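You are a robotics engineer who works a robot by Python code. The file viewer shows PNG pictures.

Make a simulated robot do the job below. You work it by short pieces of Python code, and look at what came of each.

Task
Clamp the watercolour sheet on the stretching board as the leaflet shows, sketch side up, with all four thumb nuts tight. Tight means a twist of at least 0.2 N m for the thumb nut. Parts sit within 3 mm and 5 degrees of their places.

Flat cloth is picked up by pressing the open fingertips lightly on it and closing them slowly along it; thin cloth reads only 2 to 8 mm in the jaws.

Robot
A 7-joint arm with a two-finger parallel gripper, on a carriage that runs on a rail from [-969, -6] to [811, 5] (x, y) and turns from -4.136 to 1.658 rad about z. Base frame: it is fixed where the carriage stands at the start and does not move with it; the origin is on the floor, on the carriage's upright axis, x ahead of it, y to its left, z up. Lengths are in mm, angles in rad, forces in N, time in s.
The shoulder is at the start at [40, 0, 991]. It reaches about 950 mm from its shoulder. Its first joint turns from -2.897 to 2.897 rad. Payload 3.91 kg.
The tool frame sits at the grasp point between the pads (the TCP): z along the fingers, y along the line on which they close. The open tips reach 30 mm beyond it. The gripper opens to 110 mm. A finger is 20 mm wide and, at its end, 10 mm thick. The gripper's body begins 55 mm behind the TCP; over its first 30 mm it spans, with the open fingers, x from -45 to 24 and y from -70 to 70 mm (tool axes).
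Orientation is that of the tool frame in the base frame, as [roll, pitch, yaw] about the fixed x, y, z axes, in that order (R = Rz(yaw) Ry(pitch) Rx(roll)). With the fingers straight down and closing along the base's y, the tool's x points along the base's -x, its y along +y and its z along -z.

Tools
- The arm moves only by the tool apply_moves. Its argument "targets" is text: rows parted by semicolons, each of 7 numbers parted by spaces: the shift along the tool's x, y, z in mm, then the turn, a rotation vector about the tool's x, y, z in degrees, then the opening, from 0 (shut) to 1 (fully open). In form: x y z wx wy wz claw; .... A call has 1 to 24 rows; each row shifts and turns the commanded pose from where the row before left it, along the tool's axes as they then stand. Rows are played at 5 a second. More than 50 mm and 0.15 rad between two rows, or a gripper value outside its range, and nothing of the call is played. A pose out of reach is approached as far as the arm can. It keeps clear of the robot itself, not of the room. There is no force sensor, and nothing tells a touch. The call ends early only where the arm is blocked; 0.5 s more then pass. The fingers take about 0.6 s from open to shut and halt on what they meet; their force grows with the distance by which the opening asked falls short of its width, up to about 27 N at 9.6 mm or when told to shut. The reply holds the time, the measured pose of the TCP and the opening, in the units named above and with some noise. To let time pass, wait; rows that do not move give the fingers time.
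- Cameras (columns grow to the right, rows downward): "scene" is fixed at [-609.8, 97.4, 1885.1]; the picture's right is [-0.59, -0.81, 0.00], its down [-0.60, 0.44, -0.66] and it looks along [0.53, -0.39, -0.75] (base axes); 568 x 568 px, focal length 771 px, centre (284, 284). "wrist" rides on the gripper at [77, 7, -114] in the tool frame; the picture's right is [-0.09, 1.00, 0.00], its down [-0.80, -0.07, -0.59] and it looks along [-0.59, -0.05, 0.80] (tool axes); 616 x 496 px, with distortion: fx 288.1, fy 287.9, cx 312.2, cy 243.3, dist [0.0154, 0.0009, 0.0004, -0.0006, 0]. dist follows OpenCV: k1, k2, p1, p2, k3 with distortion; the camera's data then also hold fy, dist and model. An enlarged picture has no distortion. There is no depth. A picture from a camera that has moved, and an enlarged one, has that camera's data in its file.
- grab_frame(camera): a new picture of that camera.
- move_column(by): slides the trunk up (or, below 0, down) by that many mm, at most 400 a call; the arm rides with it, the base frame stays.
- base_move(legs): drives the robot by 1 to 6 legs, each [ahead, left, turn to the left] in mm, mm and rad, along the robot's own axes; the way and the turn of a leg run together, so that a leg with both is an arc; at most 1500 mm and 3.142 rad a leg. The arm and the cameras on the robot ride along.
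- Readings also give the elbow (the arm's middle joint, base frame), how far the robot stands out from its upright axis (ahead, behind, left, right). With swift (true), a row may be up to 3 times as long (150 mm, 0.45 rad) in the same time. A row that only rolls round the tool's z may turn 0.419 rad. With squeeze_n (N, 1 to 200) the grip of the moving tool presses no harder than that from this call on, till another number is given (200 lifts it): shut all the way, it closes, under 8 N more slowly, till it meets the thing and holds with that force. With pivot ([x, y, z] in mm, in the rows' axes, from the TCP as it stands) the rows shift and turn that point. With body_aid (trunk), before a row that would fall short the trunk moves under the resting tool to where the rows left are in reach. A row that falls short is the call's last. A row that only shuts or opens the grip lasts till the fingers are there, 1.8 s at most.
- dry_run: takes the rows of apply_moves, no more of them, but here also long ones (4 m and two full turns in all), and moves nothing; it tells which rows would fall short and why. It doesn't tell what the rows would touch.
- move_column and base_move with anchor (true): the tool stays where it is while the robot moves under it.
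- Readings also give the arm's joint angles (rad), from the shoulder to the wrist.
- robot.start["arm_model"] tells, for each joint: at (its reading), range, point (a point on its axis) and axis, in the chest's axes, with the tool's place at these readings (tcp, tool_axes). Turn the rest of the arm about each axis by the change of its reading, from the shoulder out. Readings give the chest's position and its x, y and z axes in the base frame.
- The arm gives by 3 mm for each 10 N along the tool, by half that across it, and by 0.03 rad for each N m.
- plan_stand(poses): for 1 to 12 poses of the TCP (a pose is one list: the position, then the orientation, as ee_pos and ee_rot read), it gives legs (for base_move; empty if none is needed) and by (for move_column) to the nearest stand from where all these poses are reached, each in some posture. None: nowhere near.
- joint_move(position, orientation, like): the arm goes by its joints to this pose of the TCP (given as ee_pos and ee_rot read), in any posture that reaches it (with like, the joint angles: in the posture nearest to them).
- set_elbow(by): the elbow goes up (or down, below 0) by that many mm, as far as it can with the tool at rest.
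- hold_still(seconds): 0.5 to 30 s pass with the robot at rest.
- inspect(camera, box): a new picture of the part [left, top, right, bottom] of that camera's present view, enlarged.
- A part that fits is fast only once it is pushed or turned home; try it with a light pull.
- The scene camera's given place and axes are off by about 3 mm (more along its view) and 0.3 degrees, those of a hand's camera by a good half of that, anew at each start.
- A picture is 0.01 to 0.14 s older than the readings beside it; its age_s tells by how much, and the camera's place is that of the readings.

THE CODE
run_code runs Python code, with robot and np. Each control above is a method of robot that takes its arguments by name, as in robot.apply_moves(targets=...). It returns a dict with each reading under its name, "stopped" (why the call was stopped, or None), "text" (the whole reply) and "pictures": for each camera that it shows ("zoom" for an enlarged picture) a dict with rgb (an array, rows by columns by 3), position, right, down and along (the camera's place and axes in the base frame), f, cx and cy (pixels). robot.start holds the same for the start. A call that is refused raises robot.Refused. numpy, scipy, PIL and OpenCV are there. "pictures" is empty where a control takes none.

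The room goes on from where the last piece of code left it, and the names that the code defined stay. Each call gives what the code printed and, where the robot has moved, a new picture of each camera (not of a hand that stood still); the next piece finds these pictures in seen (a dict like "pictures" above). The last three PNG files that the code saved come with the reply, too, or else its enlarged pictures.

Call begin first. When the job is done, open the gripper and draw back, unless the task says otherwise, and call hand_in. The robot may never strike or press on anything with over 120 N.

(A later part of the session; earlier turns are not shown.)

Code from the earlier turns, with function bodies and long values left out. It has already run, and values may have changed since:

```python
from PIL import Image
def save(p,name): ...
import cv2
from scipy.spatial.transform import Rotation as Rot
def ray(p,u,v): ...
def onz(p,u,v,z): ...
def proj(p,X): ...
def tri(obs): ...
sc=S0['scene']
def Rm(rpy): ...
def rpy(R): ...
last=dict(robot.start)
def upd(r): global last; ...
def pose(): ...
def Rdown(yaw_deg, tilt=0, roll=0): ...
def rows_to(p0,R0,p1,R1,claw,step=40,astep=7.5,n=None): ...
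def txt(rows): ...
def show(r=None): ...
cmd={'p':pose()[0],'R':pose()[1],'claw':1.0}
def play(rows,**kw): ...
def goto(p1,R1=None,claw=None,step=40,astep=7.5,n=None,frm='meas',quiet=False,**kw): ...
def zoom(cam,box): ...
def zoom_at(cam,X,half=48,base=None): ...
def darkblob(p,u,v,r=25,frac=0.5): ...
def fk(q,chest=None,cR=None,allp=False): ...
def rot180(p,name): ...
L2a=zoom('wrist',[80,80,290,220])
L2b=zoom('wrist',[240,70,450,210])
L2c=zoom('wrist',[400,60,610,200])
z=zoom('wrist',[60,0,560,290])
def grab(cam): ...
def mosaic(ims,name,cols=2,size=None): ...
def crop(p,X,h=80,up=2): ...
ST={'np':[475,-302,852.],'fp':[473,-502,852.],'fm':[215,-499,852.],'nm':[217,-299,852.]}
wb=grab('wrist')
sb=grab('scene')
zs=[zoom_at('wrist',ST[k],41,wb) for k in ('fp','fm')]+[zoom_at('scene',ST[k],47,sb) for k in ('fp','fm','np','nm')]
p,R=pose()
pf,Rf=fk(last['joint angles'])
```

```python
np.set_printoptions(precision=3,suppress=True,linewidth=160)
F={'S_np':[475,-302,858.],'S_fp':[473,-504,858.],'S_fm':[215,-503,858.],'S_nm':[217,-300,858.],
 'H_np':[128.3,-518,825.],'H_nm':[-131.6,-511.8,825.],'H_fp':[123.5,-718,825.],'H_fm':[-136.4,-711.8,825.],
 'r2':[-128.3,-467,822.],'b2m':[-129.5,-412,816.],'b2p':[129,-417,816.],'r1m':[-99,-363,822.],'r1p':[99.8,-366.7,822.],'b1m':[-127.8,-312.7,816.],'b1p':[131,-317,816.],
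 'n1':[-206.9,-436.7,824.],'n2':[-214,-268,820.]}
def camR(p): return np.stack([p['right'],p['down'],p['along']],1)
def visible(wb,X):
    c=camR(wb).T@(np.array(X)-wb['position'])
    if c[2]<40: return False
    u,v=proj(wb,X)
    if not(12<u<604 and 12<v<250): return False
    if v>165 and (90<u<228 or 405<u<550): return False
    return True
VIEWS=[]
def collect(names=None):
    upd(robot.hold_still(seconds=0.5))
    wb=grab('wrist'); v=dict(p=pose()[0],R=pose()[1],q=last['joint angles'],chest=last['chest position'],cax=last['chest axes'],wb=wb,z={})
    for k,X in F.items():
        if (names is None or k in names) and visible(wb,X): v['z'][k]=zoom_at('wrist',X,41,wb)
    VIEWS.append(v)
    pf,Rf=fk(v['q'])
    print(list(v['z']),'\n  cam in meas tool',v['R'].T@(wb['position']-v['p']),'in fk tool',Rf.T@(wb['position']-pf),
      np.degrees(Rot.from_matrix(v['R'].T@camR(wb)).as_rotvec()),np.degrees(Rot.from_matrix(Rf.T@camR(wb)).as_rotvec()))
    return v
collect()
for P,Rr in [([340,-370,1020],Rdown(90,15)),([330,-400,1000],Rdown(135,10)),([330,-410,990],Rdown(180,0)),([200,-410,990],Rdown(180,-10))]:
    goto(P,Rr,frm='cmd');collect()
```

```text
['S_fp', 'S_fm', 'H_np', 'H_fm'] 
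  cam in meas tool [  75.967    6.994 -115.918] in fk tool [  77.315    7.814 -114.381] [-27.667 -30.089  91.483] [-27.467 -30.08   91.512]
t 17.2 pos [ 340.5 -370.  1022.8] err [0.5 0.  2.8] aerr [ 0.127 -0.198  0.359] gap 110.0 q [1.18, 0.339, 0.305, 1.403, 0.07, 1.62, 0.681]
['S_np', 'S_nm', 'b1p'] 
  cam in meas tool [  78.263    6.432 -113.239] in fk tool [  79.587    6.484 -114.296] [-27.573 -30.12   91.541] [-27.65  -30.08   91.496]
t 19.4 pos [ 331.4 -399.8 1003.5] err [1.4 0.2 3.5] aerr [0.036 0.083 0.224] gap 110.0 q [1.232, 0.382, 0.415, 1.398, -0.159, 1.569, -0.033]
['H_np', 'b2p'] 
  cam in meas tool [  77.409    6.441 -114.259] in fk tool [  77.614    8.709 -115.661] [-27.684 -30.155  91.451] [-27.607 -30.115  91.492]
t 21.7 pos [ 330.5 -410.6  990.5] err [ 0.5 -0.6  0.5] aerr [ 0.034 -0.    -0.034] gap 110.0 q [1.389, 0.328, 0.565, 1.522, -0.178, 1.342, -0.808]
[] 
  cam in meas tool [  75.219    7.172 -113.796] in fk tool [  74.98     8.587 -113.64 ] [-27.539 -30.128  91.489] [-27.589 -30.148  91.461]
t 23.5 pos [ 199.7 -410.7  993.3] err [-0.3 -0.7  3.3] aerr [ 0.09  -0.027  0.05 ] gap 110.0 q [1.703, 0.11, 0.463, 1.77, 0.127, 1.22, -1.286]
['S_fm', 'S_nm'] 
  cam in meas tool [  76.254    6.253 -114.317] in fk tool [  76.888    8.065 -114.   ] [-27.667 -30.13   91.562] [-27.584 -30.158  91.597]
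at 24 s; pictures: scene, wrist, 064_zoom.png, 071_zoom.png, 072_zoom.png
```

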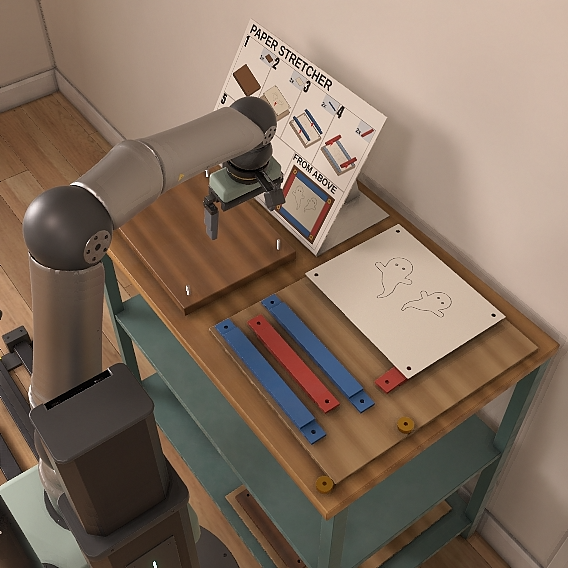

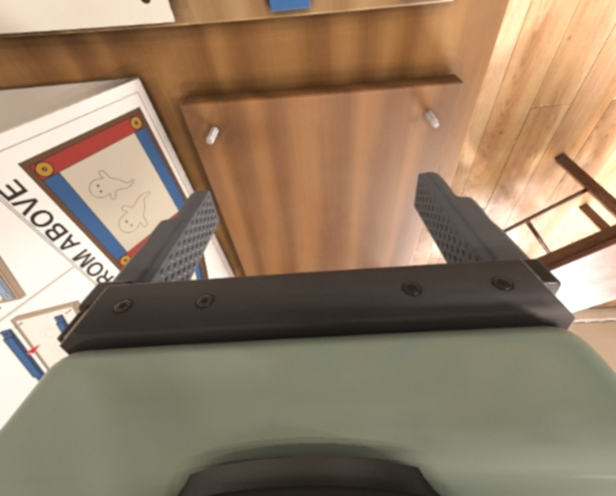

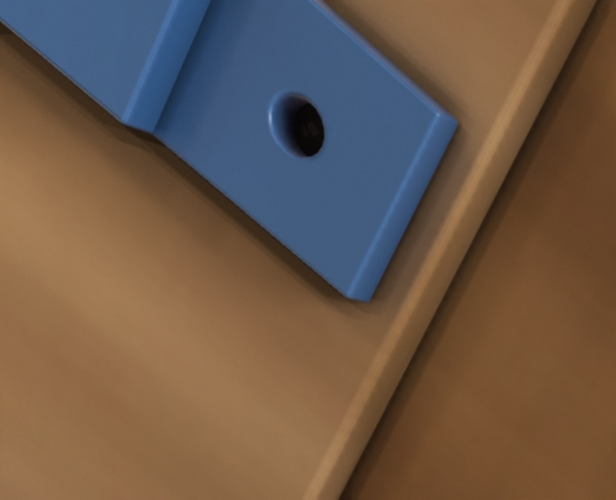

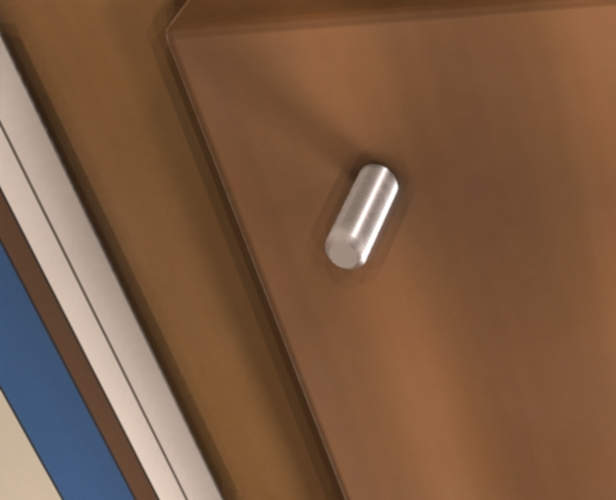

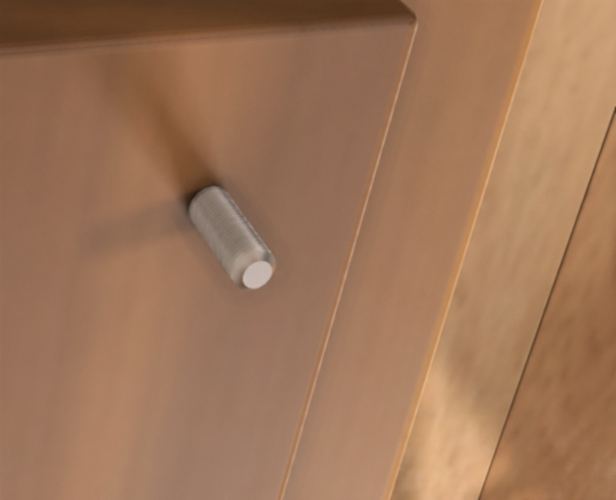

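```python
for P,Rr in [([340,-400,1060],Rdown(180,20)),([320,-400,1100],Rdown(90,15)),([150,-430,1100],Rdown(90,10)),([150,-450,1000],Rdown(90,0)),([0,-560,1080],Rdown(90,10)),([-60,-480,1050],Rdown(60,10)),([-100,-430,1030],Rdown(0,10)),([150,-400,1080],Rdown(0,10)),([250,-400,1000],Rdown(0,20)),([0,-420,1080],Rdown(90,20))]:
    p0,R0=cmd['p'],cmd['R']
    d=robot.dry_run(targets=txt(rows_to(p0,R0,np.array(P,float),Rr,1)))['text']
    if 'every row' not in d: print(P,d); continue
    goto(P,Rr,frm='cmd');collect()
save(VIEWS[-1]['wb'],'a.png')
```

```text
t 25.2 pos [ 340.7 -398.1 1065.8] err [0.7 1.9 5.8] aerr [ 0.193 -0.061 -0.276] gap 110.0 q [1.185, 0.454, 0.576, 1.176, -0.456, 1.854, -0.686]
['S_fm', 'S_nm'] 
  cam in meas tool [  76.269    5.276 -114.995] in fk tool [  76.722    6.679 -114.156] [-27.616 -30.006  91.441] [-27.72  -29.987  91.516]
t 28.7 pos [ 322.5 -400.4 1101.5] err [ 2.5 -0.4  1.5] aerr [ 0.241 -0.033 -0.112] gap 110.0 q [1.206, 0.401, 0.304, 1.086, 0.045, 1.883, 0.668]
['S_np', 'S_fm', 'S_nm', 'r2', 'b2m', 'r1m', 'r1p', 'b1p'] 
  cam in meas tool [  75.109    6.372 -112.79 ] in fk tool [  77.083    6.31  -113.277] [-27.566 -30.285  91.457] [-27.581 -30.266  91.539]
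t 30.7 pos [ 152.  -432.3 1099.7] err [ 2.  -2.3 -0.3] aerr [ 0.313 -0.033  0.178] gap 110.0 q [1.459, 0.232, 0.157, 1.307, 0.012, 1.778, 0.267]
['S_fp', 'S_fm', 'H_np', 'b2m', 'b2p', 'r1m', 'r1p', 'b1m', 'b1p', 'n1'] 
  cam in meas tool [  77.329    6.546 -115.62 ] in fk tool [  77.723    6.587 -114.362] [-27.479 -30.124  91.594] [-27.504 -29.941  91.443]
t 32.3 pos [ 146.7 -448.9 1000.2] err [-3.3  1.1  0.2] aerr [0.401 0.206 0.07 ] gap 110.0 q [1.499, 0.183, 0.19, 1.641, -0.037, 1.33, 0.267]
['S_fm', 'H_np', 'H_nm', 'r2', 'b2m', 'b2p', 'r1p'] 
  cam in meas tool [  77.593    7.881 -114.489] in fk tool [  78.227    6.829 -113.708] [-27.467 -30.027  91.542] [-27.541 -30.064  91.506]
t 34.4 pos [   1.8 -563.4 1083.1] err [ 1.8 -3.4  3.1] aerr [0.141 0.09  0.314] gap 110.0 q [1.682, 0.635, 0.117, 0.738, -0.079, 1.95, -0.037]
['S_fm', 'H_np', 'H_nm', 'H_fp', 'r2', 'b2m', 'n1'] 
  cam in meas tool [  77.079    7.713 -114.139] in fk tool [  77.146    7.344 -115.734] [-27.61  -30.069  91.61 ] [-27.648 -30.198  91.626]
t 36.3 pos [ -59.4 -483.4 1052.2] err [ 0.6 -3.4  2.2] aerr [ 0.224  0.105 -0.033] gap 110.0 q [1.791, 0.349, -0.002, 1.276, 0.051, 1.688, 0.304]
['H_np', 'H_nm', 'r2', 'b2m', 'r1m', 'b1m', 'n2'] 
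  cam in meas tool [  77.719    7.585 -115.26 ] in fk tool [  76.558    6.583 -116.537] [-27.638 -30.073  91.445] [-27.696 -30.196  91.509]
t 38.7 pos [ -98.3 -432.2 1032. ] err [ 1.7 -2.2  2. ] aerr [0.09  0.031 0.36 ] gap 110.0 q [1.778, 0.185, -0.208, 1.56, 0.199, 1.475, 1.126]
['H_nm', 'H_fm', 'r2', 'b2m', 'r1m', 'n1'] 
  cam in meas tool [  76.995    6.529 -116.046] in fk tool [  78.221    6.744 -115.895] [-27.791 -30.077  91.582] [-27.669 -30.158  91.374]
t 41.1 pos [ 149.8 -403.1 1083.5] err [-0.2 -3.1  3.5] aerr [ 0.034  0.374 -0.052] gap 110.0 q [1.388, 0.031, 0.0, 1.6, 0.168, 1.482, 1.745]
['S_fm', 'S_nm', 'H_np', 'H_fp', 'b2p', 'r1p', 'b1p'] 
  cam in meas tool [  78.034    6.818 -113.994] in fk tool [  77.56     5.768 -113.842] [-27.533 -30.211  91.576] [-27.468 -30.296  91.462]
t 42.9 pos [ 249.1 -402.  1002.5] err [-0.9 -2.   2.5] aerr [ 0.302  0.347 -0.006] gap 110.0 q [1.414, 0.091, 0.19, 1.785, 0.333, 1.173, 1.801]
[] 
  cam in meas tool [  77.15     8.622 -114.025] in fk tool [  78.375    8.632 -114.509] [-27.534 -30.051  91.399] [-27.659 -30.018  91.401]
t 46.3 pos [  -0.2 -423.4 1081.4] err [-0.2 -3.4  1.4] aerr [ 0.398 -0.192  0.342] gap 110.0 q [1.747, 0.262, 0.12, 1.347, -0.051, 1.888, -0.066]
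['S_nm', 'r2', 'r1m', 'r1p', 'b1m', 'b1p', 'n2'] 
  cam in meas tool [  78.287    5.776 -114.668] in fk tool [  77.351    6.709 -115.14 ] [-27.626 -30.006  91.475] [-27.615 -30.027  91.449]
at 47 s; pictures: scene, wrist, a.png
```

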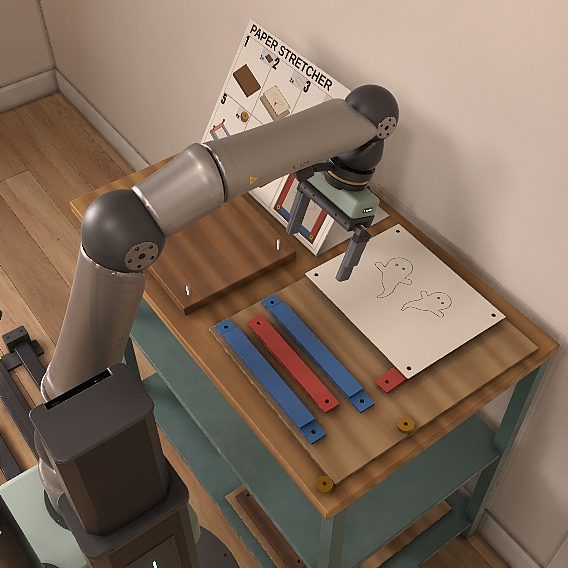

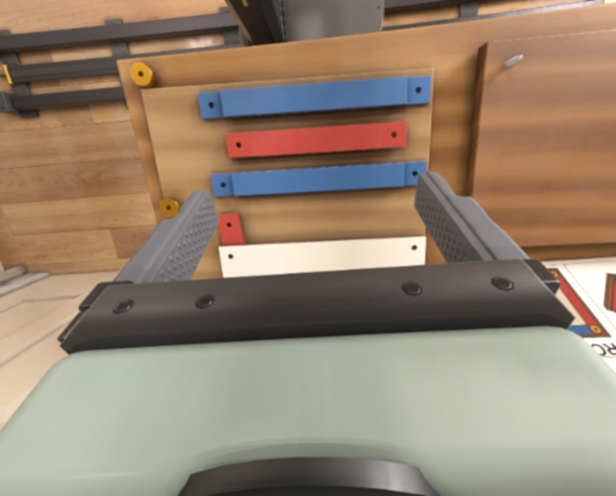

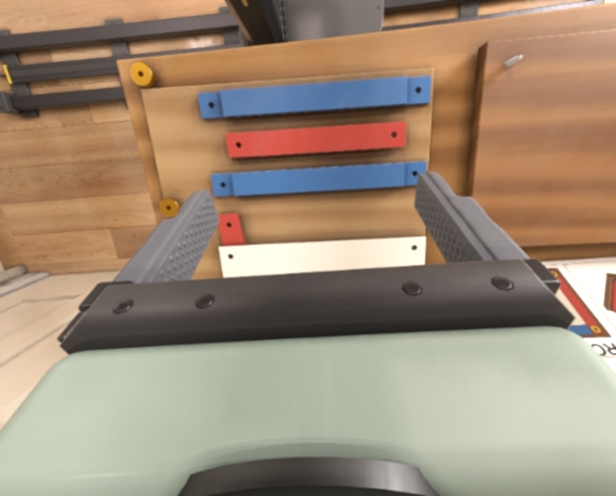

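```python
from scipy.ndimage import map_coordinates
from scipy.optimize import minimize,least_squares
def circ(C,r,n=48,R=None):
    a=np.linspace(0,2*np.pi,n,endpoint=False); P=np.stack([np.cos(a),np.sin(a),0*a],1)*r
    if R is not None: P=P@R.T
    return np.array(C,float)+P
def resample(c,n=96):
    c=np.vstack([c,c[:1]]);s=np.r_[0,np.cumsum(np.linalg.norm(np.diff(c,axis=0),axis=1))]
    t=np.linspace(0,s[-1],n,endpoint=False); c=np.stack([np.interp(t,s,c[:,0]),np.interp(t,s,c[:,1])],1)
    tg=np.roll(c,-1,0)-np.roll(c,1,0); nn=np.stack([tg[:,1],-tg[:,0]],1); nn/=np.linalg.norm(nn,axis=1)[:,None]
    if np.mean(np.sum(nn*(c-c.mean(0)),1))<0: nn=-nn
    return c,nn
def grads(g,s):
    g=cv2.GaussianBlur(g.astype('float32'),(0,0),s)
    return cv2.Sobel(g,cv2.CV_32F,1,0,ksize=3)/8,cv2.Sobel(g,cv2.CV_32F,0,1,ksize=3)/8
def samp(im,P): return map_coordinates(im,[P[...,1],P[...,0]],order=1,mode='nearest')
def fit_contour(g,c,nn,rng=40,signed=1,scale=True,s0=2.0,s1=1.0,pw=0.5):
    def score(G,P):
        d=samp(G[0],P)*nn[:,0]+samp(G[1],P)*nn[:,1]
        d=np.abs(d) if signed==0 else d*signed
        return (np.sign(d)*((np.abs(d)+0.3)**pw-0.3**pw)).mean(-1)
    G=grads(g,s0); o=np.arange(-rng,rng+1,2.); O=np.stack(np.meshgrid(o,o),-1).reshape(-1,2)
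    sc_=score(G,c[None]+O[:,None]); b=O[np.argmax(sc_)]
    G=grads(g,s1); m=c.mean(0); rad=np.linalg.norm(c-m,axis=1).mean()
    f=lambda x:-score(G,c+x[:2]+(nn*x[2] if scale else 0))+(0.02*max(0,abs(x[2])-0.2*rad)**2)
    x0=np.r_[b,0]; r=minimize(f,x0,method='Nelder-Mead',options=dict(initial_simplex=np.vstack([x0,x0+np.eye(3)*1.5]),xatol=0.02,fatol=1e-4))
    return r.x[:2],(r.x[2] if scale else 0),-r.fun,c+r.x[:2]+(nn*r.x[2] if scale else 0)
def lgray(p): return 60*np.log(np.asarray(p['rgb']).astype('float32').max(2)+15)
def satur(p):
    a=np.asarray(p['rgb']).astype('float32'); return 200*(a.max(2)-a.min(2))/(a.max(2)+5)
def pxmm(p,X): return p['f']/((np.array(X)-p['position'])@p['along'])
def fit_hole(p,X,r=4,rng=8,R=None,signed=1):
    c,nn=resample(proj(p,circ(X,r,R=R)),64)
    o,dr,s,cc=fit_contour(lgray(p),c,nn,int(rng*pxmm(p,X)),signed)
    return dict(uv=proj(p,X)+o,r=r+dr/pxmm(p,X),s=s,c=cc)
def fit_stud(p,X,h=12,rng=8,ch=1.5):
    X=np.array(X,float)
    P=np.vstack([circ(X,1.9),circ(X-[0,0,ch],3),circ(X-[0,0,h+30],3)])
    hull=cv2.convexHull(proj(p,P).astype('float32'))[:,0]
    c,nn=resample(hull.astype(float),200)
    t=proj(p,X);b=proj(p,X-[0,0,h]);ax=(b-t);L=np.linalg.norm(ax);ax/=L
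    k=((c-t)@ax)<L; c,nn=c[k],nn[k]
    o,dr,s,cc=fit_contour(satur(p),c,nn,int(rng*pxmm(p,X)),1)
    return dict(uv=t+o,r=3+dr/pxmm(p,X),s=s,c=cc)
def overlay(p,f,h=50,size=150):
    im=np.asarray(p['rgb']).astype('uint8');u,v=f['uv'];k=size/(2*h)
    M=np.array([[k,0,size/2-k*u],[0,k,size/2-k*v]]); o=cv2.warpAffine(im,M,(size,size),flags=cv2.INTER_CUBIC)
    for q in f['c'][::2]: 
        x,y=M@[q[0],q[1],1]
        if 0<=x<size-1 and 0<=y<size-1:o[int(round(y)),int(round(x))]=(0,255,0)
    cv2.circle(o,(size//2,size//2),1,(255,0,255),-1)
    return o
def fit_any(p,k,X,rng=8):
    if k[0]=='S': return fit_stud(p,X,rng=rng)
    if k[0]=='n': return fit_hole(p,X,3,rng=rng)
    return fit_hole(p,X,4,rng=rng)
sb=grab('scene'); SV={k:zoom_at('scene',X,47,sb) for k,X in F.items()}
def detect_all(rng=10):
    OBS=[];ims=[]
    for i,zz in [(-1,SV)]+[(i,v['z']) for i,v in enumerate(VIEWS)]:
        for k,p in zz.items():
            f=fit_any(p,k,F[k],rng); OBS.append(dict(i=i,k=k,p=p,**f))
            o=overlay(p,f,h=max(25,int(9*pxmm(p,F[k]))),size=120); cv2.putText(o,'%d %s %.1f'%(len(OBS)-1,k,f['s']),(2,12),0,0.38,(255,255,0)); ims.append(o)
    mosaic(ims,'a.png',11); return OBS
OBS=detect_all()
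print([(o['k'],round(o['r'],2)) for o in OBS])
```

```text
[('S_np', np.float64(3.04)), ('S_fp', np.float64(2.82)), ('S_fm', np.float64(2.95)), ('S_nm', np.float64(3.01)), ('H_np', np.float64(4.01)), ('H_nm', np.float64(3.96)), ('H_fp', np.float64(3.9)), ('H_fm', np.float64(3.83)), ('r2', np.float64(3.74)), ('b2m', np.float64(3.76)), ('b2p', np.float64(3.75)), ('r1m', np.float64(3.71)), ('r1p', np.float64(3.74)), ('b1m', np.float64(3.73)), ('b1p', np.float64(3.78)), ('n1', np.float64(3.29)), ('n2', np.float64(3.29)), ('S_fp', np.float64(2.99)), ('S_fm', np.float64(2.94)), ('H_np', np.float64(3.56)), ('H_fm', np.float64(3.99)), ('S_np', np.float64(2.95)), ('S_nm', np.float64(2.95)), ('b1p', np.float64(3.18)), ('H_np', np.float64(3.81)), ('b2p', np.float64(3.43)), ('S_fm', np.float64(2.9)), ('S_nm', np.float64(2.77)), ('S_fm', np.float64(3.0)), ('S_nm', np.float64(2.97)), ('S_np', np.float64(2.95)), ('S_fm', np.float64(3.05)), ('S_nm', np.float64(2.44)), ('r2', np.float64(3.48)), ('b2m', np.float64(3.57)), ('r1m', np.float64(3.53)), ('r1p', np.float64(3.54)), ('b1p', np.float64(3.15)), ('S_fp', np.float64(3.07)), ('S_fm', np.float64(3.12)), ('H_np', np.float64(3.9)), ('b2m', np.float64(3.6)), ('b2p', np.float64(3.33)), ('r1m', np.float64(3.56)), ('r1p', np.float64(3.27)), ('b1m', np.float64(3.59)), ('b1p', np.float64(3.29)), ('n1', np.float64(3.24)), ('S_fm', np.float64(3.05)), ('H_np', np.float64(3.88)), ('H_nm', np.float64(3.61)), ('r2', np.float64(3.59)), ('b2m', np.float64(3.64)), ('b2p', np.float64(3.35)), ('r1p', np.float64(3.22)), ('S_fm', np.float64(3.0)), ('H_np', np.float64(4.02)), ('H_nm', np.float64(3.91)), ('H_fp', np.float64(3.77)), ('r2', np.float64(3.59)), ('b2m', np.float64(3.62)), ('n1', np.float64(3.34)), ('H_np', np.float64(3.91)), ('H_nm', np.float64(3.89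)), ('r2', np.float64(3.5)), ('b2m', np.float64(3.53)), ('r1m', np.float64(3.6)), ('b1m', np.float64(3.6)), ('n2', np.float64(3.26)), ('H_nm', np.float64(3.95)), ('H_fm', np.float64(3.77)), ('r2', np.float64(3.54)), ('b2m', np.float64(3.55)), ('r1m', np.float64(3.58)), ('n1', np.float64(3.28)), ('S_fm', np.float64(2.92)), ('S_nm', np.float64(2.34)), ('H_np', np.float64(3.92)), ('H_fp', np.float64(3.74)), ('b2p', np.float64(3.3)), ('r1p', np.float64(3.55)), ('b1p', np.float64(3.52)), ('S_nm', np.float64(2.92)), ('r2', np.float64(3.52)), ('r1m', np.float64(3.07)), ('r1p', np.float64(3.69)), ('b1m', np.float64(3.58)), ('b1p', np.float64(3.67)), ('n2', np.float64(3.27))]
at 47 s; pictures: a.png
```

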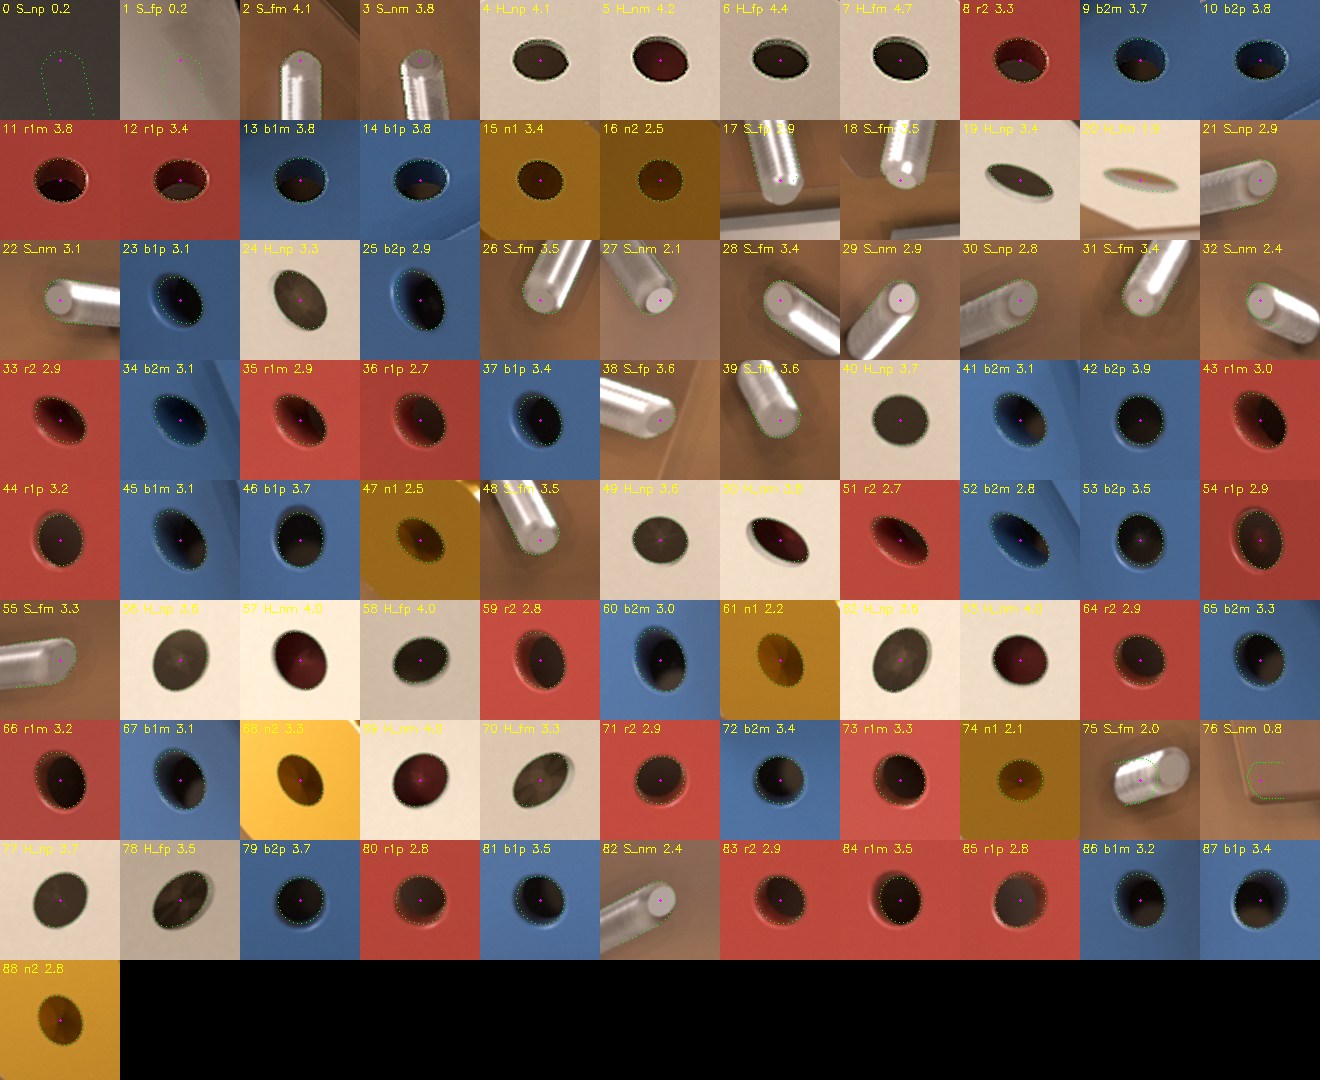

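```python
v=VIEWS[-1]
for k,z in list(v['z'].items())[:3]: print(z['position']-v['wb']['position'],z['along']-v['wb']['along'],z['cx'],z['cy'],z['f'])
bad={0,1,20,75,76}
def nxy(p,uv): return np.array([(uv[0]-p['cx'])/p['f'],(uv[1]-p['cy'])/p['f']])
def orth(R): u,s,vt=np.linalg.svd(R); return u@vt
CAMT=np.mean([v['R'].T@(v['wb']['position']-v['p']) for v in VIEWS],0)
CAMR=Rot.from_matrix([orth(v['R'].T@camR(v['wb'])) for v in VIEWS]).mean().as_matrix()
print(CAMT,CAMR)
def tool_est(v):
    # mean of three readings of the tool pose
    pf,Rf=fk(v['q'],v['chest'],np.array(v['cax']).T)
    Rc=orth(camR(v['wb']))@CAMR.T; pc=v['wb']['position']-Rc@CAMT
    return (v['p']+pc+pf)/3,Rot.from_matrix([v['R'],Rc,Rf]).mean().as_matrix()
SC0=(np.array(sc['position']),orth(camR(sc)))
def BA(OBS,bad):
    names=list(F); nv=len(VIEWS); T=[tool_est(v) for v in VIEWS]
    ob=[o for j,o in enumerate(OBS) if j not in bad]
    def unpack(x):
        X=x[:3*len(names)].reshape(-1,3);r=x[3*len(names):]; return X,r[:6],r[6:12],r[12:].reshape(-1,6)
    def res(x,det=False):
        X,he,s,dv=unpack(x);out=[]
        cams={-1:(SC0[0]+s[:3],Rot.from_rotvec(s[3:]*1e-3).as_matrix()@SC0[1])}
        for i,(p,R) in enumerate(T):
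            R=Rot.from_rotvec(dv[i,3:]*1e-3).as_matrix()@R
            cams[i]=(p+dv[i,:3]+R@(CAMT+he[:3]),R@Rot.from_rotvec(he[3:]*1e-3).as_matrix()@CAMR)
        for o in ob:
            t,R=cams[o['i']];c=R.T@(X[names.index(o['k'])]-t)
            out.append((c[:2]-nxy(o['p'],o['uv'])*c[2])/0.3)
        if det: return np.array(out)*0.3
        return np.r_[np.ravel(out),he[:3]/2,he[3:]/3.5,s[:3]/4,s[3:]/6,(dv[:,:3]/0.7).ravel(),(dv[:,3:]/1.5).ravel(),(X-np.array([F[k] for k in names])).ravel()/30]
    x0=np.r_[np.ravel([F[k] for k in names]),np.zeros(12+6*nv)]
    r=least_squares(res,x0,loss='soft_l1',f_scale=2)
    X,he,s,dv=unpack(r.x); e=res(r.x,True)
    cov=np.linalg.inv(r.jac.T@r.jac); sd=unpack(np.sqrt(np.diag(cov)))
    print('rms',np.sqrt((e**2).mean()),'worst',[(o['i'],o['k'],np.round(x,1)) for o,x in zip(ob,e) if np.abs(x).max()>0.6])
    print('he',he,sd[1]);print('scene',s,sd[2]);print('dv sd',dv.std(0))
    for k,x,d in zip(names,X,sd[0]): print(k,x,d)
    return dict(zip(names,X)),he,s
FX,HE,SCC=BA(OBS,bad)
```

```text
[0. 0. 0.] [0. 0. 0.] -915.2 1398.5 1769.8
[0. 0. 0.] [0. 0. 0.] 805.1 367.4 1748.8
[0. 0. 0.] [0. 0. 0.] 749.8 844.3 1746.0
[  76.978    6.827 -114.504] [[-0.088 -0.801 -0.592]
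 [ 0.996 -0.071 -0.052]
 [-0.    -0.594  0.804]]
rms 0.09556117816509187 worst []
he [-2.508 -0.486  0.343  1.518 -0.813 -0.126] [0.722 0.515 1.052 1.215 1.996 1.408]
scene [-3.439  1.732  8.071  0.169  1.021 -0.755] [2.605 2.281 2.811 1.903 2.067 1.539]
dv sd [0.273 0.302 0.278 0.339 0.414 0.524]
S_np [ 486.946 -309.052  849.068] [3.809 1.071 8.729]
S_fp [ 484.428 -509.082  846.676] [1.003 0.929 1.294]
S_fm [ 223.491 -504.136  848.795] [0.394 0.41  1.066]
S_nm [ 227.146 -304.128  848.574] [0.368 0.374 1.104]
H_np [ 126.305 -520.46   825.478] [0.398 0.407 1.106]
H_nm [-133.492 -515.344  825.888] [0.595 0.543 1.197]
H_fp [ 122.386 -720.278  825.395] [0.667 0.861 1.403]
H_fm [-137.547 -714.695  826.083] [0.805 1.057 1.482]
r2 [-130.239 -470.61   820.916] [0.561 0.512 1.177]
b2m [-131.56  -415.485  814.866] [0.546 0.504 1.186]
b2p [ 128.388 -420.394  814.195] [0.359 0.352 1.155]
r1m [-100.527 -366.047  820.951] [0.497 0.475 1.183]
r1p [  99.338 -369.962  820.537] [0.351 0.336 1.127]
b1m [-129.681 -315.531  814.945] [0.544 0.534 1.228]
b1p [ 130.281 -320.64   814.229] [0.356 0.348 1.131]
n1 [-209.001 -439.93   823.234] [0.674 0.6   1.224]
n2 [-210.338 -274.085  815.432] [0.665 0.656 1.278]
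at 47 s; pictures: none, as the robot has not moved
```

```python
CT=CAMT+HE[:3]; CR=Rot.from_rotvec(HE[3:]*1e-3).as_matrix()@CAMR
SCP=SC0[0]+SCC[:3]; SCR=Rot.from_rotvec(SCC[3:]*1e-3).as_matrix()@SC0[1]
def setcam(p,t,R):
    q=dict(p); q.update(position=np.array(t,float),right=R[:,0],down=R[:,1],along=R[:,2]); return q
def intool(p): return setcam(p,CT,CR)
def fixscene(p): return setcam(p,SCP,SCR)
def tool_now(wb=None):
    wb=wb or grab('wrist')
    return tool_est(dict(p=pose()[0],R=pose()[1],q=last['joint angles'],chest=last['chest position'],cax=last['chest axes'],wb=wb))
def fixwrist(p,T): return setcam(p,T[0]+T[1]@CT,T[1]@CR)
def draw(p,polys,col=(0,255,0),im=None):
    im=np.ascontiguousarray(np.asarray(p['rgb']).astype('uint8')).copy() if im is None else im
    for P in polys:
        uv=np.atleast_2d(proj(p,P))
        if len(uv)==1: cv2.drawMarker(im,tuple(np.round(uv[0]).astype(int)),col,cv2.MARKER_CROSS,9,1)
        else: cv2.polylines(im,[np.round(uv*16).astype('int32')],False,col,1,cv2.LINE_AA,4)
    return im
ims=[]
for s in (-1,1):
    z=intool(zoom_at('wrist',[0,s*60,5],65,intool(grab('wrist'))))
    y=s*55
    polys=[np.array([[10,y,-30],[10,y,30],[-10,y,30],[-10,y,-30]]),np.array([[10,y,30],[10,y+s*10,30],[10,y+s*10,0],[10,y+s*15,0],[10,y+s*15,-55]])]
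    ims.append(draw(z,polys))
mosaic(ims,'a.png')
```

```text
at 47 s; pictures: a.png
```

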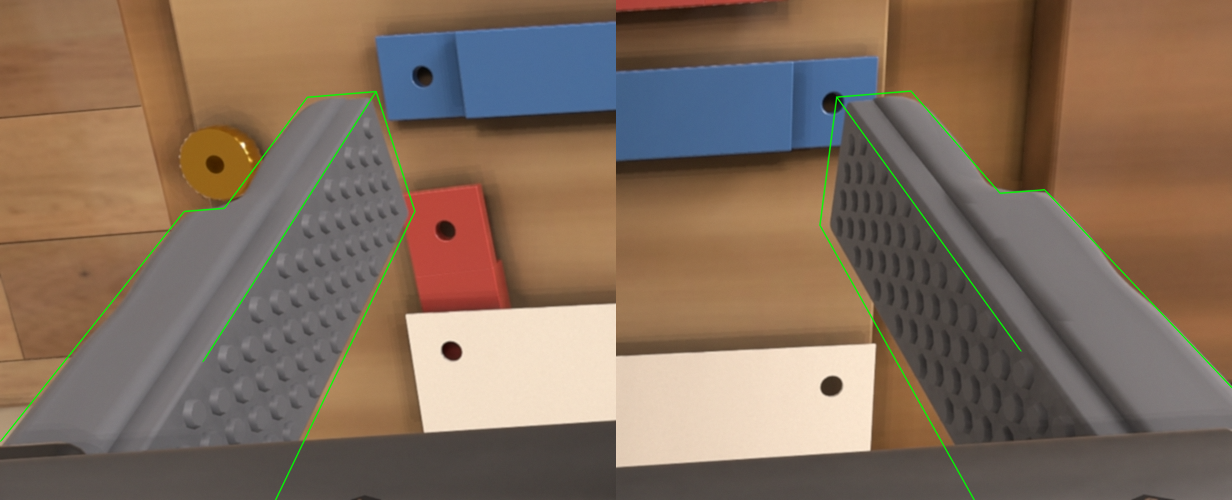

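```python
F={k:np.array(v) for k,v in FX.items()}
F['S_np'][2]=F['S_fp'][2]=848.5
def ortho(p,x0,x1,y0,y1,z,s=2,grid=20):
    # picture: right = -x, down = +y (as seen by the robot)
    xs=np.arange(x1,x0,-1/s);ys=np.arange(y0,y1,1/s);Xg,Yg=np.meshgrid(xs,ys)
    P=np.stack([Xg.ravel(),Yg.ravel(),np.full(Xg.size,z)],1)
    c=(P-p['position'])@camR(p);x=c[:,0]/c[:,2];y=c[:,1]/c[:,2]
    if p.get('dist') is not None:
        k1,k2,p1,p2,k3=p['dist'];r2=x*x+y*y;f=1+k1*r2+k2*r2*r2
        x,y=x*f+2*p1*x*y+p2*(r2+2*x*x),y*f+p1*(r2+2*y*y)+2*p2*x*y
    u=(x*p['f']+p['cx']).reshape(Xg.shape).astype('float32');v=(y*p.get('fy',p['f'])+p['cy']).reshape(Xg.shape).astype('float32')
    im=cv2.remap(np.asarray(p['rgb']).astype('uint8'),u,v,cv2.INTER_CUBIC)
    if grid:
        o=im.copy()
        for x in np.arange(np.ceil(x0/grid)*grid,x1,grid):
            c=int(round((x1-x)*s));cv2.line(o,(c,0),(c,im.shape[0]),(0,255,255),1)
        for y in np.arange(np.ceil(y0/grid)*grid,y1,grid):
            c=int(round((y-y0)*s));cv2.line(o,(0,c),(im.shape[1],c),(0,255,255),1)
        im=cv2.addWeighted(im,0.75,o,0.25,0)
        for x in np.arange(np.ceil(x0/grid)*grid,x1,grid): cv2.putText(im,'%d'%x,(int((x1-x)*s)+1,10),0,0.35,(0,255,0))
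        for y in np.arange(np.ceil(y0/grid)*grid,y1,grid): cv2.putText(im,'%d'%y,(0,int((y-y0)*s)-1),0,0.35,(0,255,0))
    return im
r=goto([-100,-400,1080],Rdown(90,0),frm='cmd')
r=upd(robot.move_column(by=-150)); cmd['p']=cmd['p']+[0,0,-150]; show()
zb=fixscene(zoom('scene',[60,130,320,340]))
Image.fromarray(ortho(zb,180,600,-580,-220,801,2)).save('a.png')
Image.fromarray(ortho(zb,180,600,-580,-220,824,2)).save('b.png')
zt=fixscene(zoom('scene',[290,210,520,390]))
Image.fromarray(ortho(zt,-180,180,-760,-480,825.6,2.5)).save('c.png')
```

```text
t 47.8 pos [-100.3 -400.3 1078.6] err [-0.3 -0.3 -1.4] aerr [0.344 0.378 0.07 ] gap 110.0 q [1.899, 0.068, -0.005, 1.562, -0.009, 1.515, -0.333]
t 50.0 pos [-99.8, -400.9, 929.6] rot [-3.135, -0.006, 1.573] gap 110.0 q [1.925, 0.068, 0.024, 1.567, -0.009, 1.51, -0.332] stop None
at 50 s; pictures: scene, wrist, a.png, b.png, c.png
```

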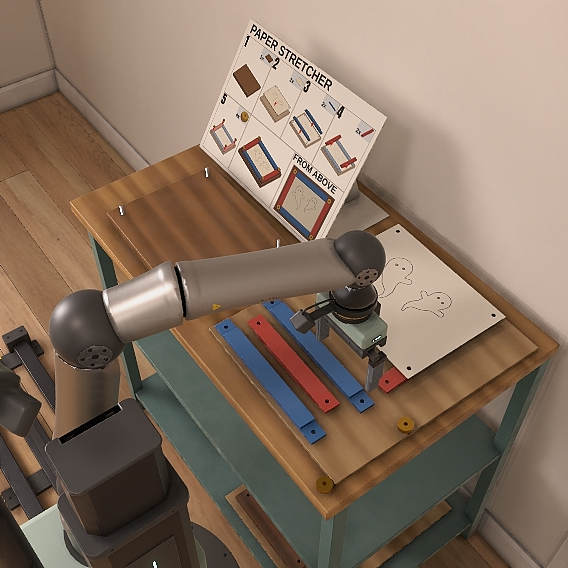

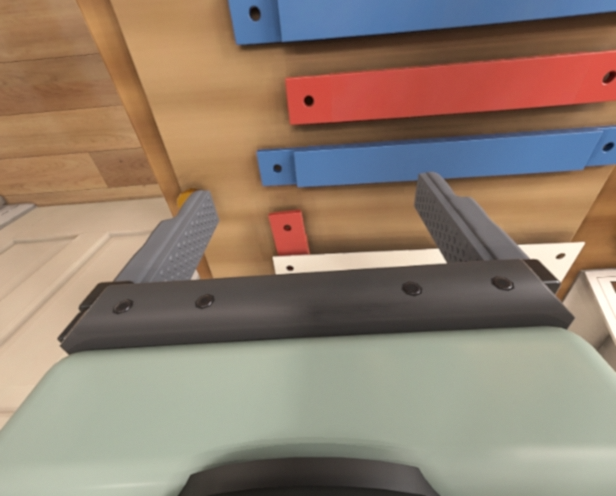

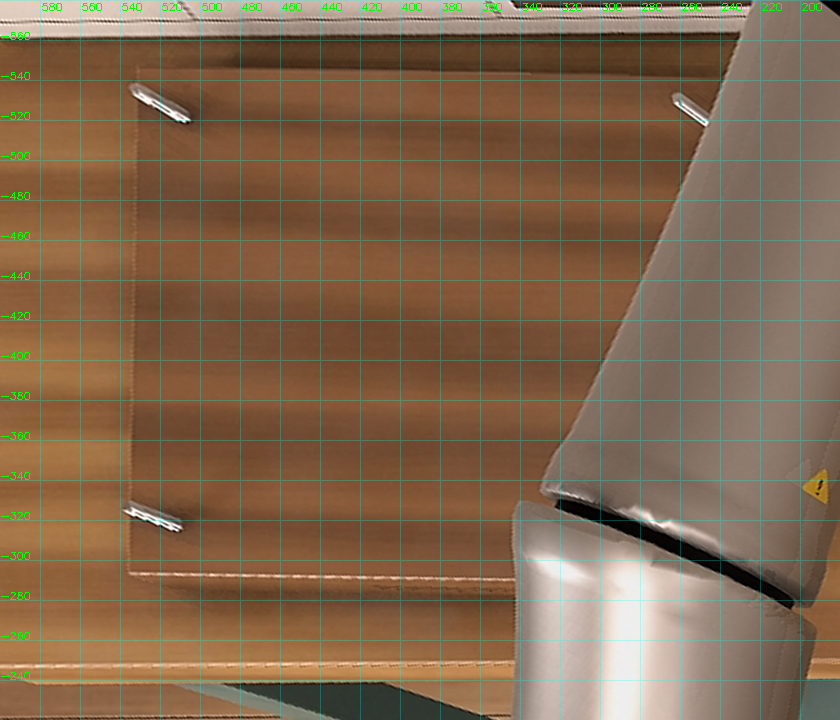

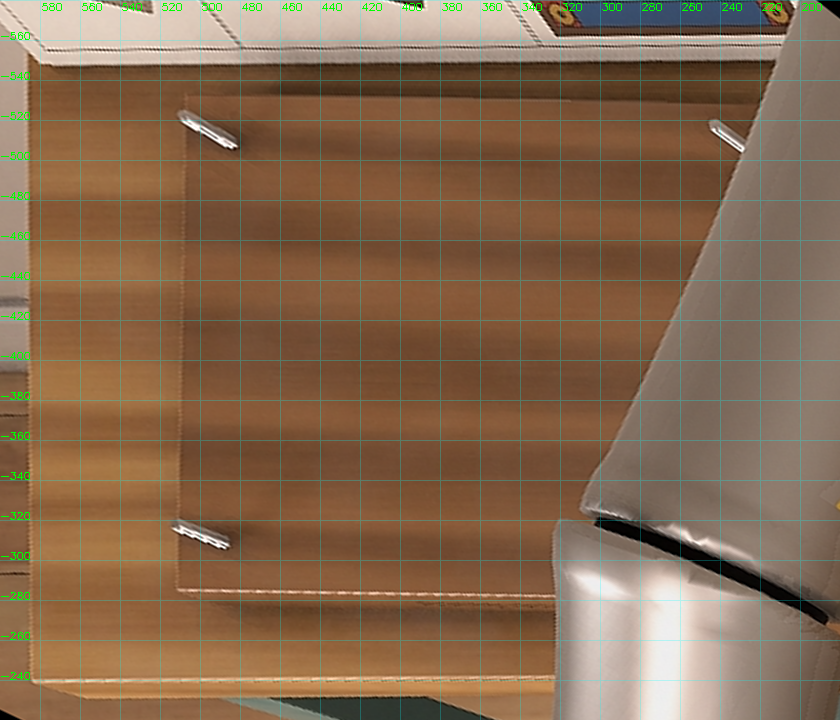

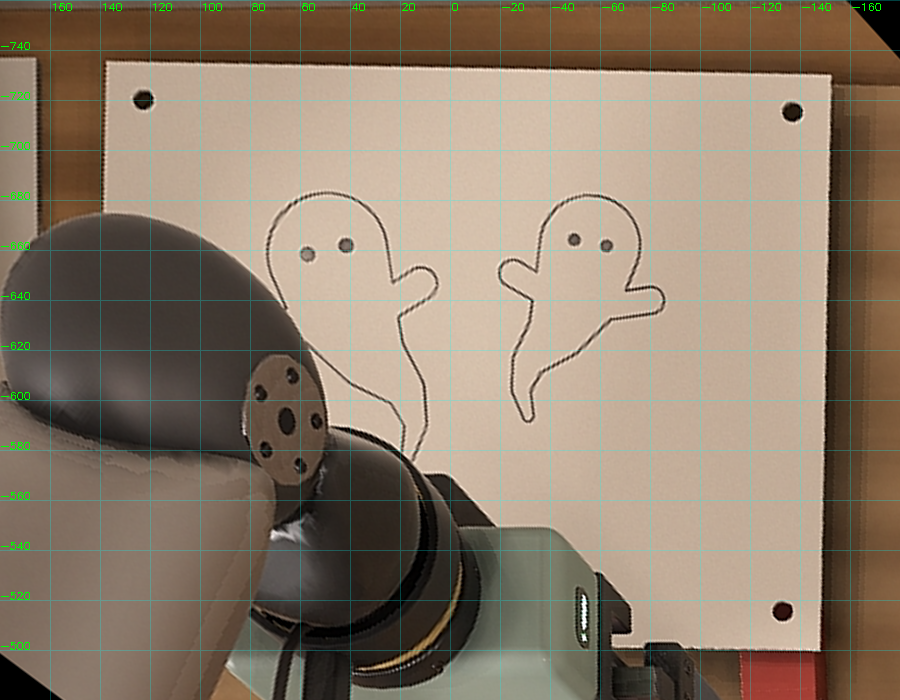

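```python
sb=grab('scene')
for k in ('S_np','S_fp'): SV[k]=zoom_at('scene',F[k],47,sb)
OBS=detect_all(rng=7)
bad={j for j,o in enumerate(OBS) if o['s']<1.5}
print(bad)
FX,HE,SCC=BA(OBS,bad)
CT=CAMT+HE[:3]; CR=Rot.from_rotvec(HE[3:]*1e-3).as_matrix()@CAMR
SCP=SC0[0]+SCC[:3]; SCR=Rot.from_rotvec(SCC[3:]*1e-3).as_matrix()@SC0[1]
F={k:np.array(v) for k,v in FX.items()}
# ribs
def fixw2(p):
    Rt=orth(camR(p))@CAMR.T; pt=p['position']-Rt@CAMT
    return fixwrist(p,(pt,Rt))
b=fixw2(L2b);a=fixw2(L2a)
for p,(u,v) in [(b,(79,276)),(b,(115,275)),(b,(407,253)),(b,(441,251)),(a,(260,260)),(a,(293,257))]:
    print(onz(p,615-u,499-v,808.7))
```

```text
set()
rms 0.07532344305666006 worst []
he [-2.247 -0.835  0.73   0.777 -1.418 -0.951] [0.645 0.492 1.013 1.142 1.807 1.373]
scene [-5.695  2.299  6.613 -0.577 -0.633 -0.11 ] [1.995 2.215 2.576 1.784 1.499 1.478]
dv sd [0.338 0.231 0.165 0.303 0.333 0.502]
S_np [ 487.148 -308.704  848.376] [0.837 0.581 1.323]
S_fp [ 483.39  -508.468  848.919] [0.947 0.84  1.177]
S_fm [ 223.656 -503.942  848.617] [0.386 0.396 0.998]
S_nm [ 227.255 -304.193  848.172] [0.354 0.356 1.04 ]
H_np [ 126.467 -520.389  825.278] [0.397 0.402 1.038]
H_nm [-133.431 -515.448  825.349] [0.588 0.538 1.14 ]
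H_fp [ 122.646 -720.242  825.45 ] [0.653 0.808 1.303]
H_fm [-137.272 -715.127  825.504] [0.758 0.866 1.28 ]
r2 [-130.204 -470.693  820.345] [0.557 0.506 1.121]
b2m [-131.555 -415.551  814.255] [0.543 0.496 1.129]
b2p [ 128.508 -420.333  813.998] [0.356 0.349 1.09 ]
r1m [-100.537 -366.107  820.349] [0.497 0.469 1.129]
r1p [  99.397 -369.885  820.255] [0.348 0.332 1.073]
b1m [-129.73  -315.553  814.283] [0.543 0.524 1.173]
b1p [ 130.349 -320.551  813.91 ] [0.349 0.342 1.072]
n1 [-209.036 -440.044  822.55 ] [0.664 0.59  1.164]
n2 [-210.455 -274.116  814.683] [0.657 0.643 1.222]
[  85.949 -531.449  808.7  ]
[  76.228 -529.964  808.7  ]
[  -0.014 -528.723  808.7  ]
[  -8.964 -528.139  808.7  ]
[ -84.925 -526.147  808.7  ]
[ -93.931 -526.398  808.7  ]
at 50 s; pictures: a.png
```

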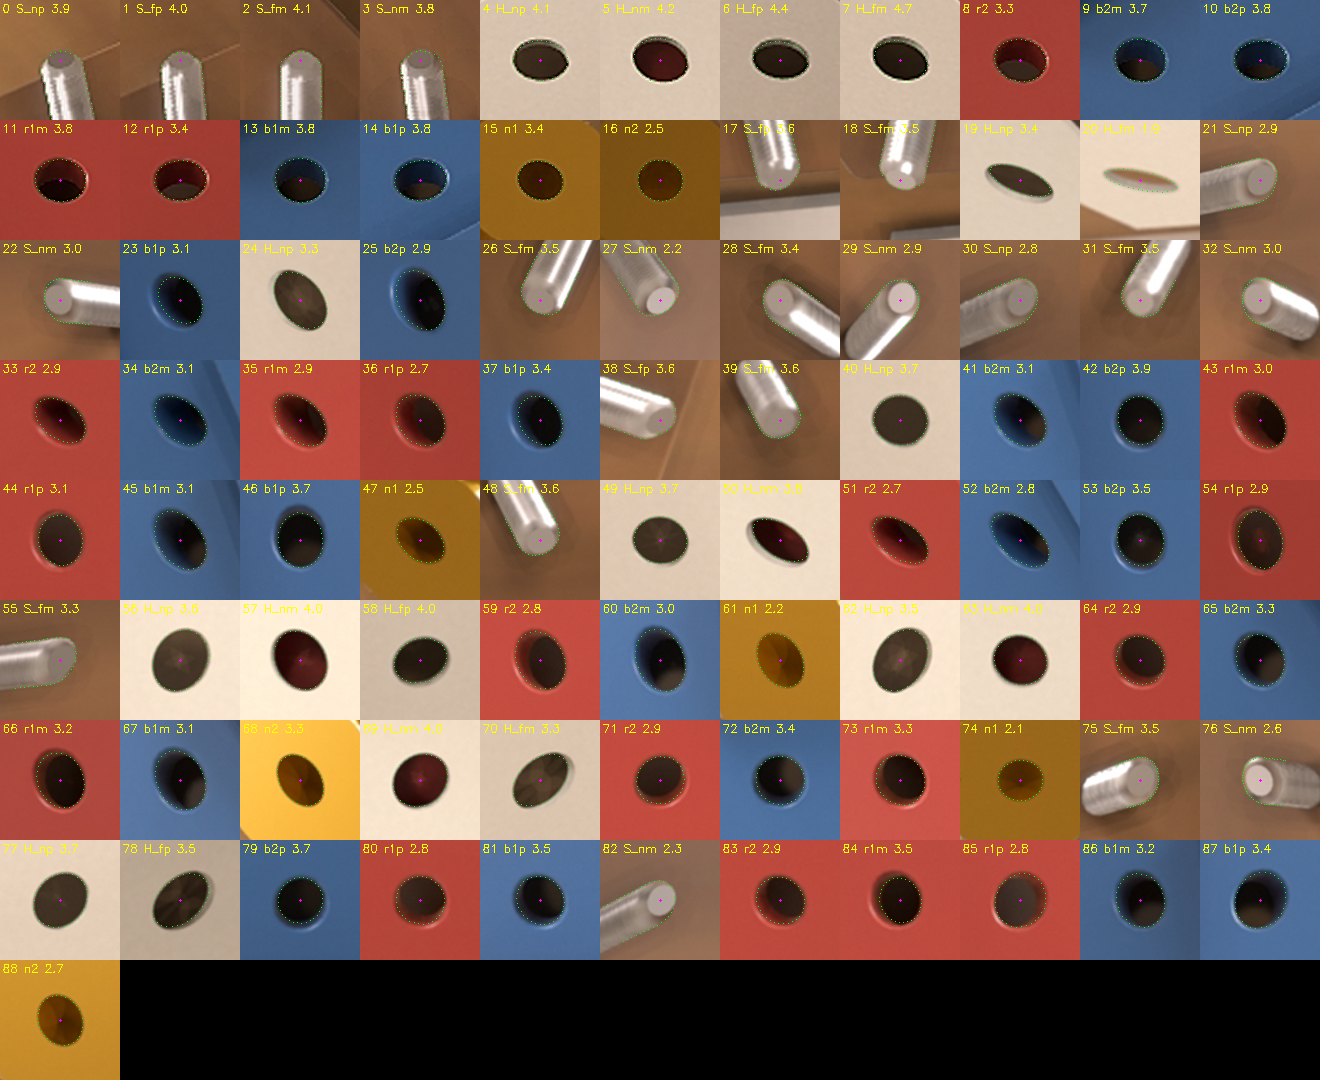

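```python
yawS=np.degrees(np.arctan2(*( (F['H_np']-F['H_nm']+F['H_fp']-F['H_fm'])[1::-1])))
yawB=np.degrees(np.arctan2(*( (F['S_np']-F['S_nm']+F['S_fp']-F['S_fm'])[1::-1])))
print(yawS,yawB)
Rp=Rdown(180+yawS,0,78.5)
ey=Rot.from_euler('z',yawS,degrees=True).apply([0,1,0])
edge=(F['H_np']+F['H_nm'])/2+15*ey; print(edge)
def tcp_for(P,R,off): return np.array(P,float)-R@np.array(off,float)
tip=edge-22*ey; tip[2]=819.5
Ppick=tcp_for(tip,Rp,[0,55,30]); print(Ppick)
P1=np.array([-5,-480,990.]);R1=Rdown(180,0,30)
P2=Ppick+[0,30,50]
def chain(wps,claw=None,step=40,astep=7.5):
    p,R=cmd['p'],cmd['R'];rows=[]
    for P,Rr in wps:
        rows+=rows_to(p,R,np.array(P,float),Rr,cmd['claw'] if claw is None else claw,step,astep);p,R=np.array(P,float),Rr
    return rows
def dry(wps):
    return robot.dry_run(targets=txt(chain(wps,step=200,astep=30)))['text']
Rplace=Rdown(180+yawB,0,90)
print(dry([(P1,R1),(P2,Rp),(Ppick,Rp)]))
print(dry([(P1,R1),(P2,Rp),(Ppick,Rp),(Ppick+[0,0,60],Rp),([20,-370,940],Rplace),([357,-320,900],Rplace),([357,-284,840],Rplace),([357,-230,840],Rplace)]))
```

```text
-1.108371168671389 -0.996346500053936
[  -3.192 -502.921  825.314]
[  -3.261 -506.488  879.377]
every row is in reach
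would fall short: row 9, 10, 11, 12, 13 (row 9: joint 4 at its end (1 is at the shoulder); short by 26.0 mm and 0.035 rad; another posture of the arm reaches the last pose; with body_aid the robot looks for a place from which the rows are in reach)
at 50 s; pictures: scene, wrist
```

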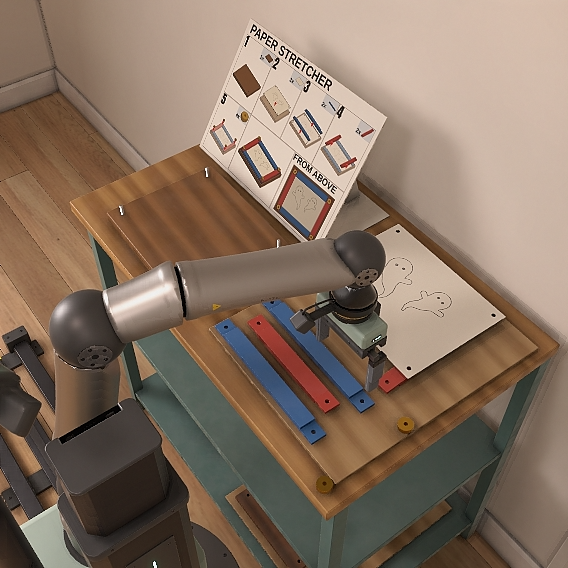

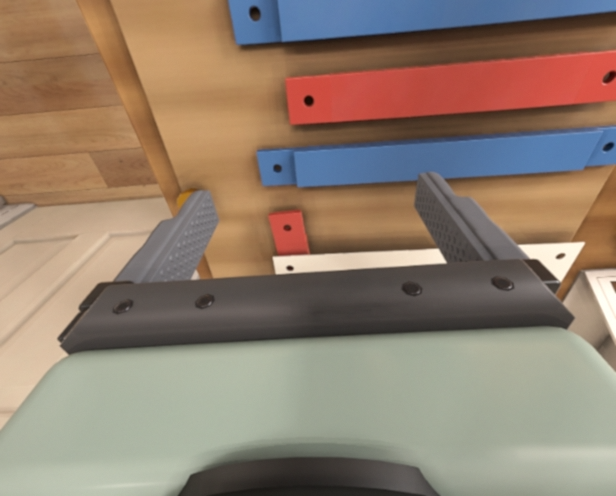

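```python
s=fixscene(sc)
bl=onz(s,200,146,802);br=onz(s,316,255,802);print(bl,br)
for (u,v),b in (((251,19),bl),((386,117),br)):
    o,d=ray(s,u,v);print(o+d*(b[0]-o[0])/d[0])
pre=[(P1,R1),(P2,Rp),(Ppick,Rp),(Ppick+[0,0,60],Rp)]
for via in ([([10,-420,1020],Rplace),([150,-360,1020],Rplace),([357,-310,980],Rplace)],
            [([10,-420,1060],Rplace),([357,-330,1060],Rplace),([357,-310,980],Rplace)]):
    print(robot.dry_run(targets=txt(chain(pre+via+[([357,-284,840],Rplace),([357,-230,840],Rplace)],step=500,astep=60)))['text'])
```

```text
[ 604.323 -563.122  802.   ] [ 184.253 -565.514  802.   ]
[ 604.323 -712.121 1061.36 ]
[ 184.253 -712.071 1064.817]
every row is in reach
every row is in reach
at 50 s; pictures: scene, wrist
```

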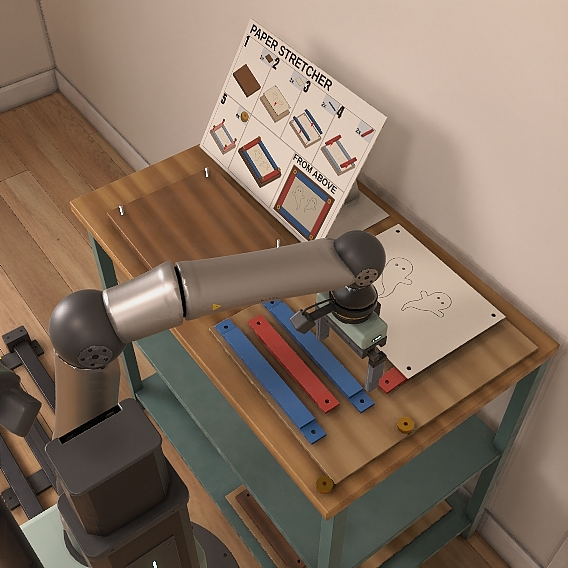

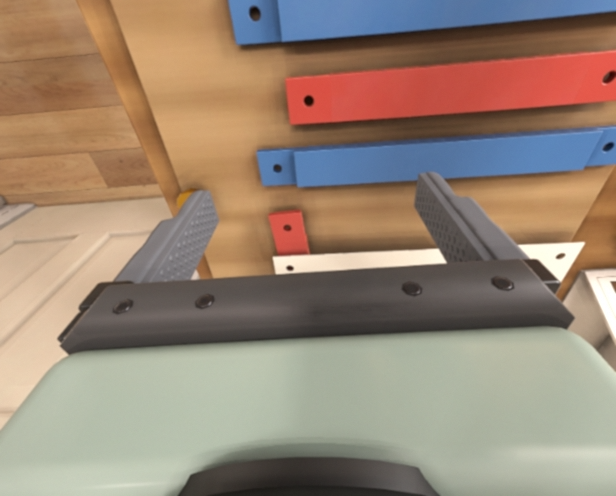

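```python
goto(P1,R1,frm='cmd');goto(P2,Rp,frm='cmd');print(last['text'])
```

```text
t 53.1 pos [  -4.  -482.1  988.9] err [ 1.  -2.1 -1.1] aerr [0.63  0.403 0.261] gap 110.0 q [1.742, -0.038, 0.058, 1.597, 0.061, 1.073, -1.707]
t 55.4 pos [  -3.6 -477.5  927.6] err [-0.339 -1.012 -1.777] aerr [0.094 0.514 0.215] gap 110.0 q [0.981, -0.291, -0.623, 2.334, 0.12, -0.328, -1.857]
time_s: 55.4
ee_pos: [-3.6, -477.5, 927.6]
ee_rot: [-1.773, -0.009, 3.126]
finger_gap: 110.0
joint angles: [0.981, -0.291, -0.623, 2.334, 0.12, -0.328, -1.857]
elbow: [-24.3, 55.6, 1111.0]
joints allow a turn about the tool's z of: [0.175, -2.443]
trunk travel left (down, up): [-186.0, 404.0]
robot x, y, heading: [3.4, 3.2, -0.003]
stands out: [1022.0, 1179.0, 220.0, 521.0]
chest position: [0.3, -0.4, 741.0]
chest axes: [[1.0, 0.0, -0.0001], [0.0, 1.0, 0.0001], [0.0001, -0.0001, 1.0]]
at 55 s; pictures: scene, wrist
```

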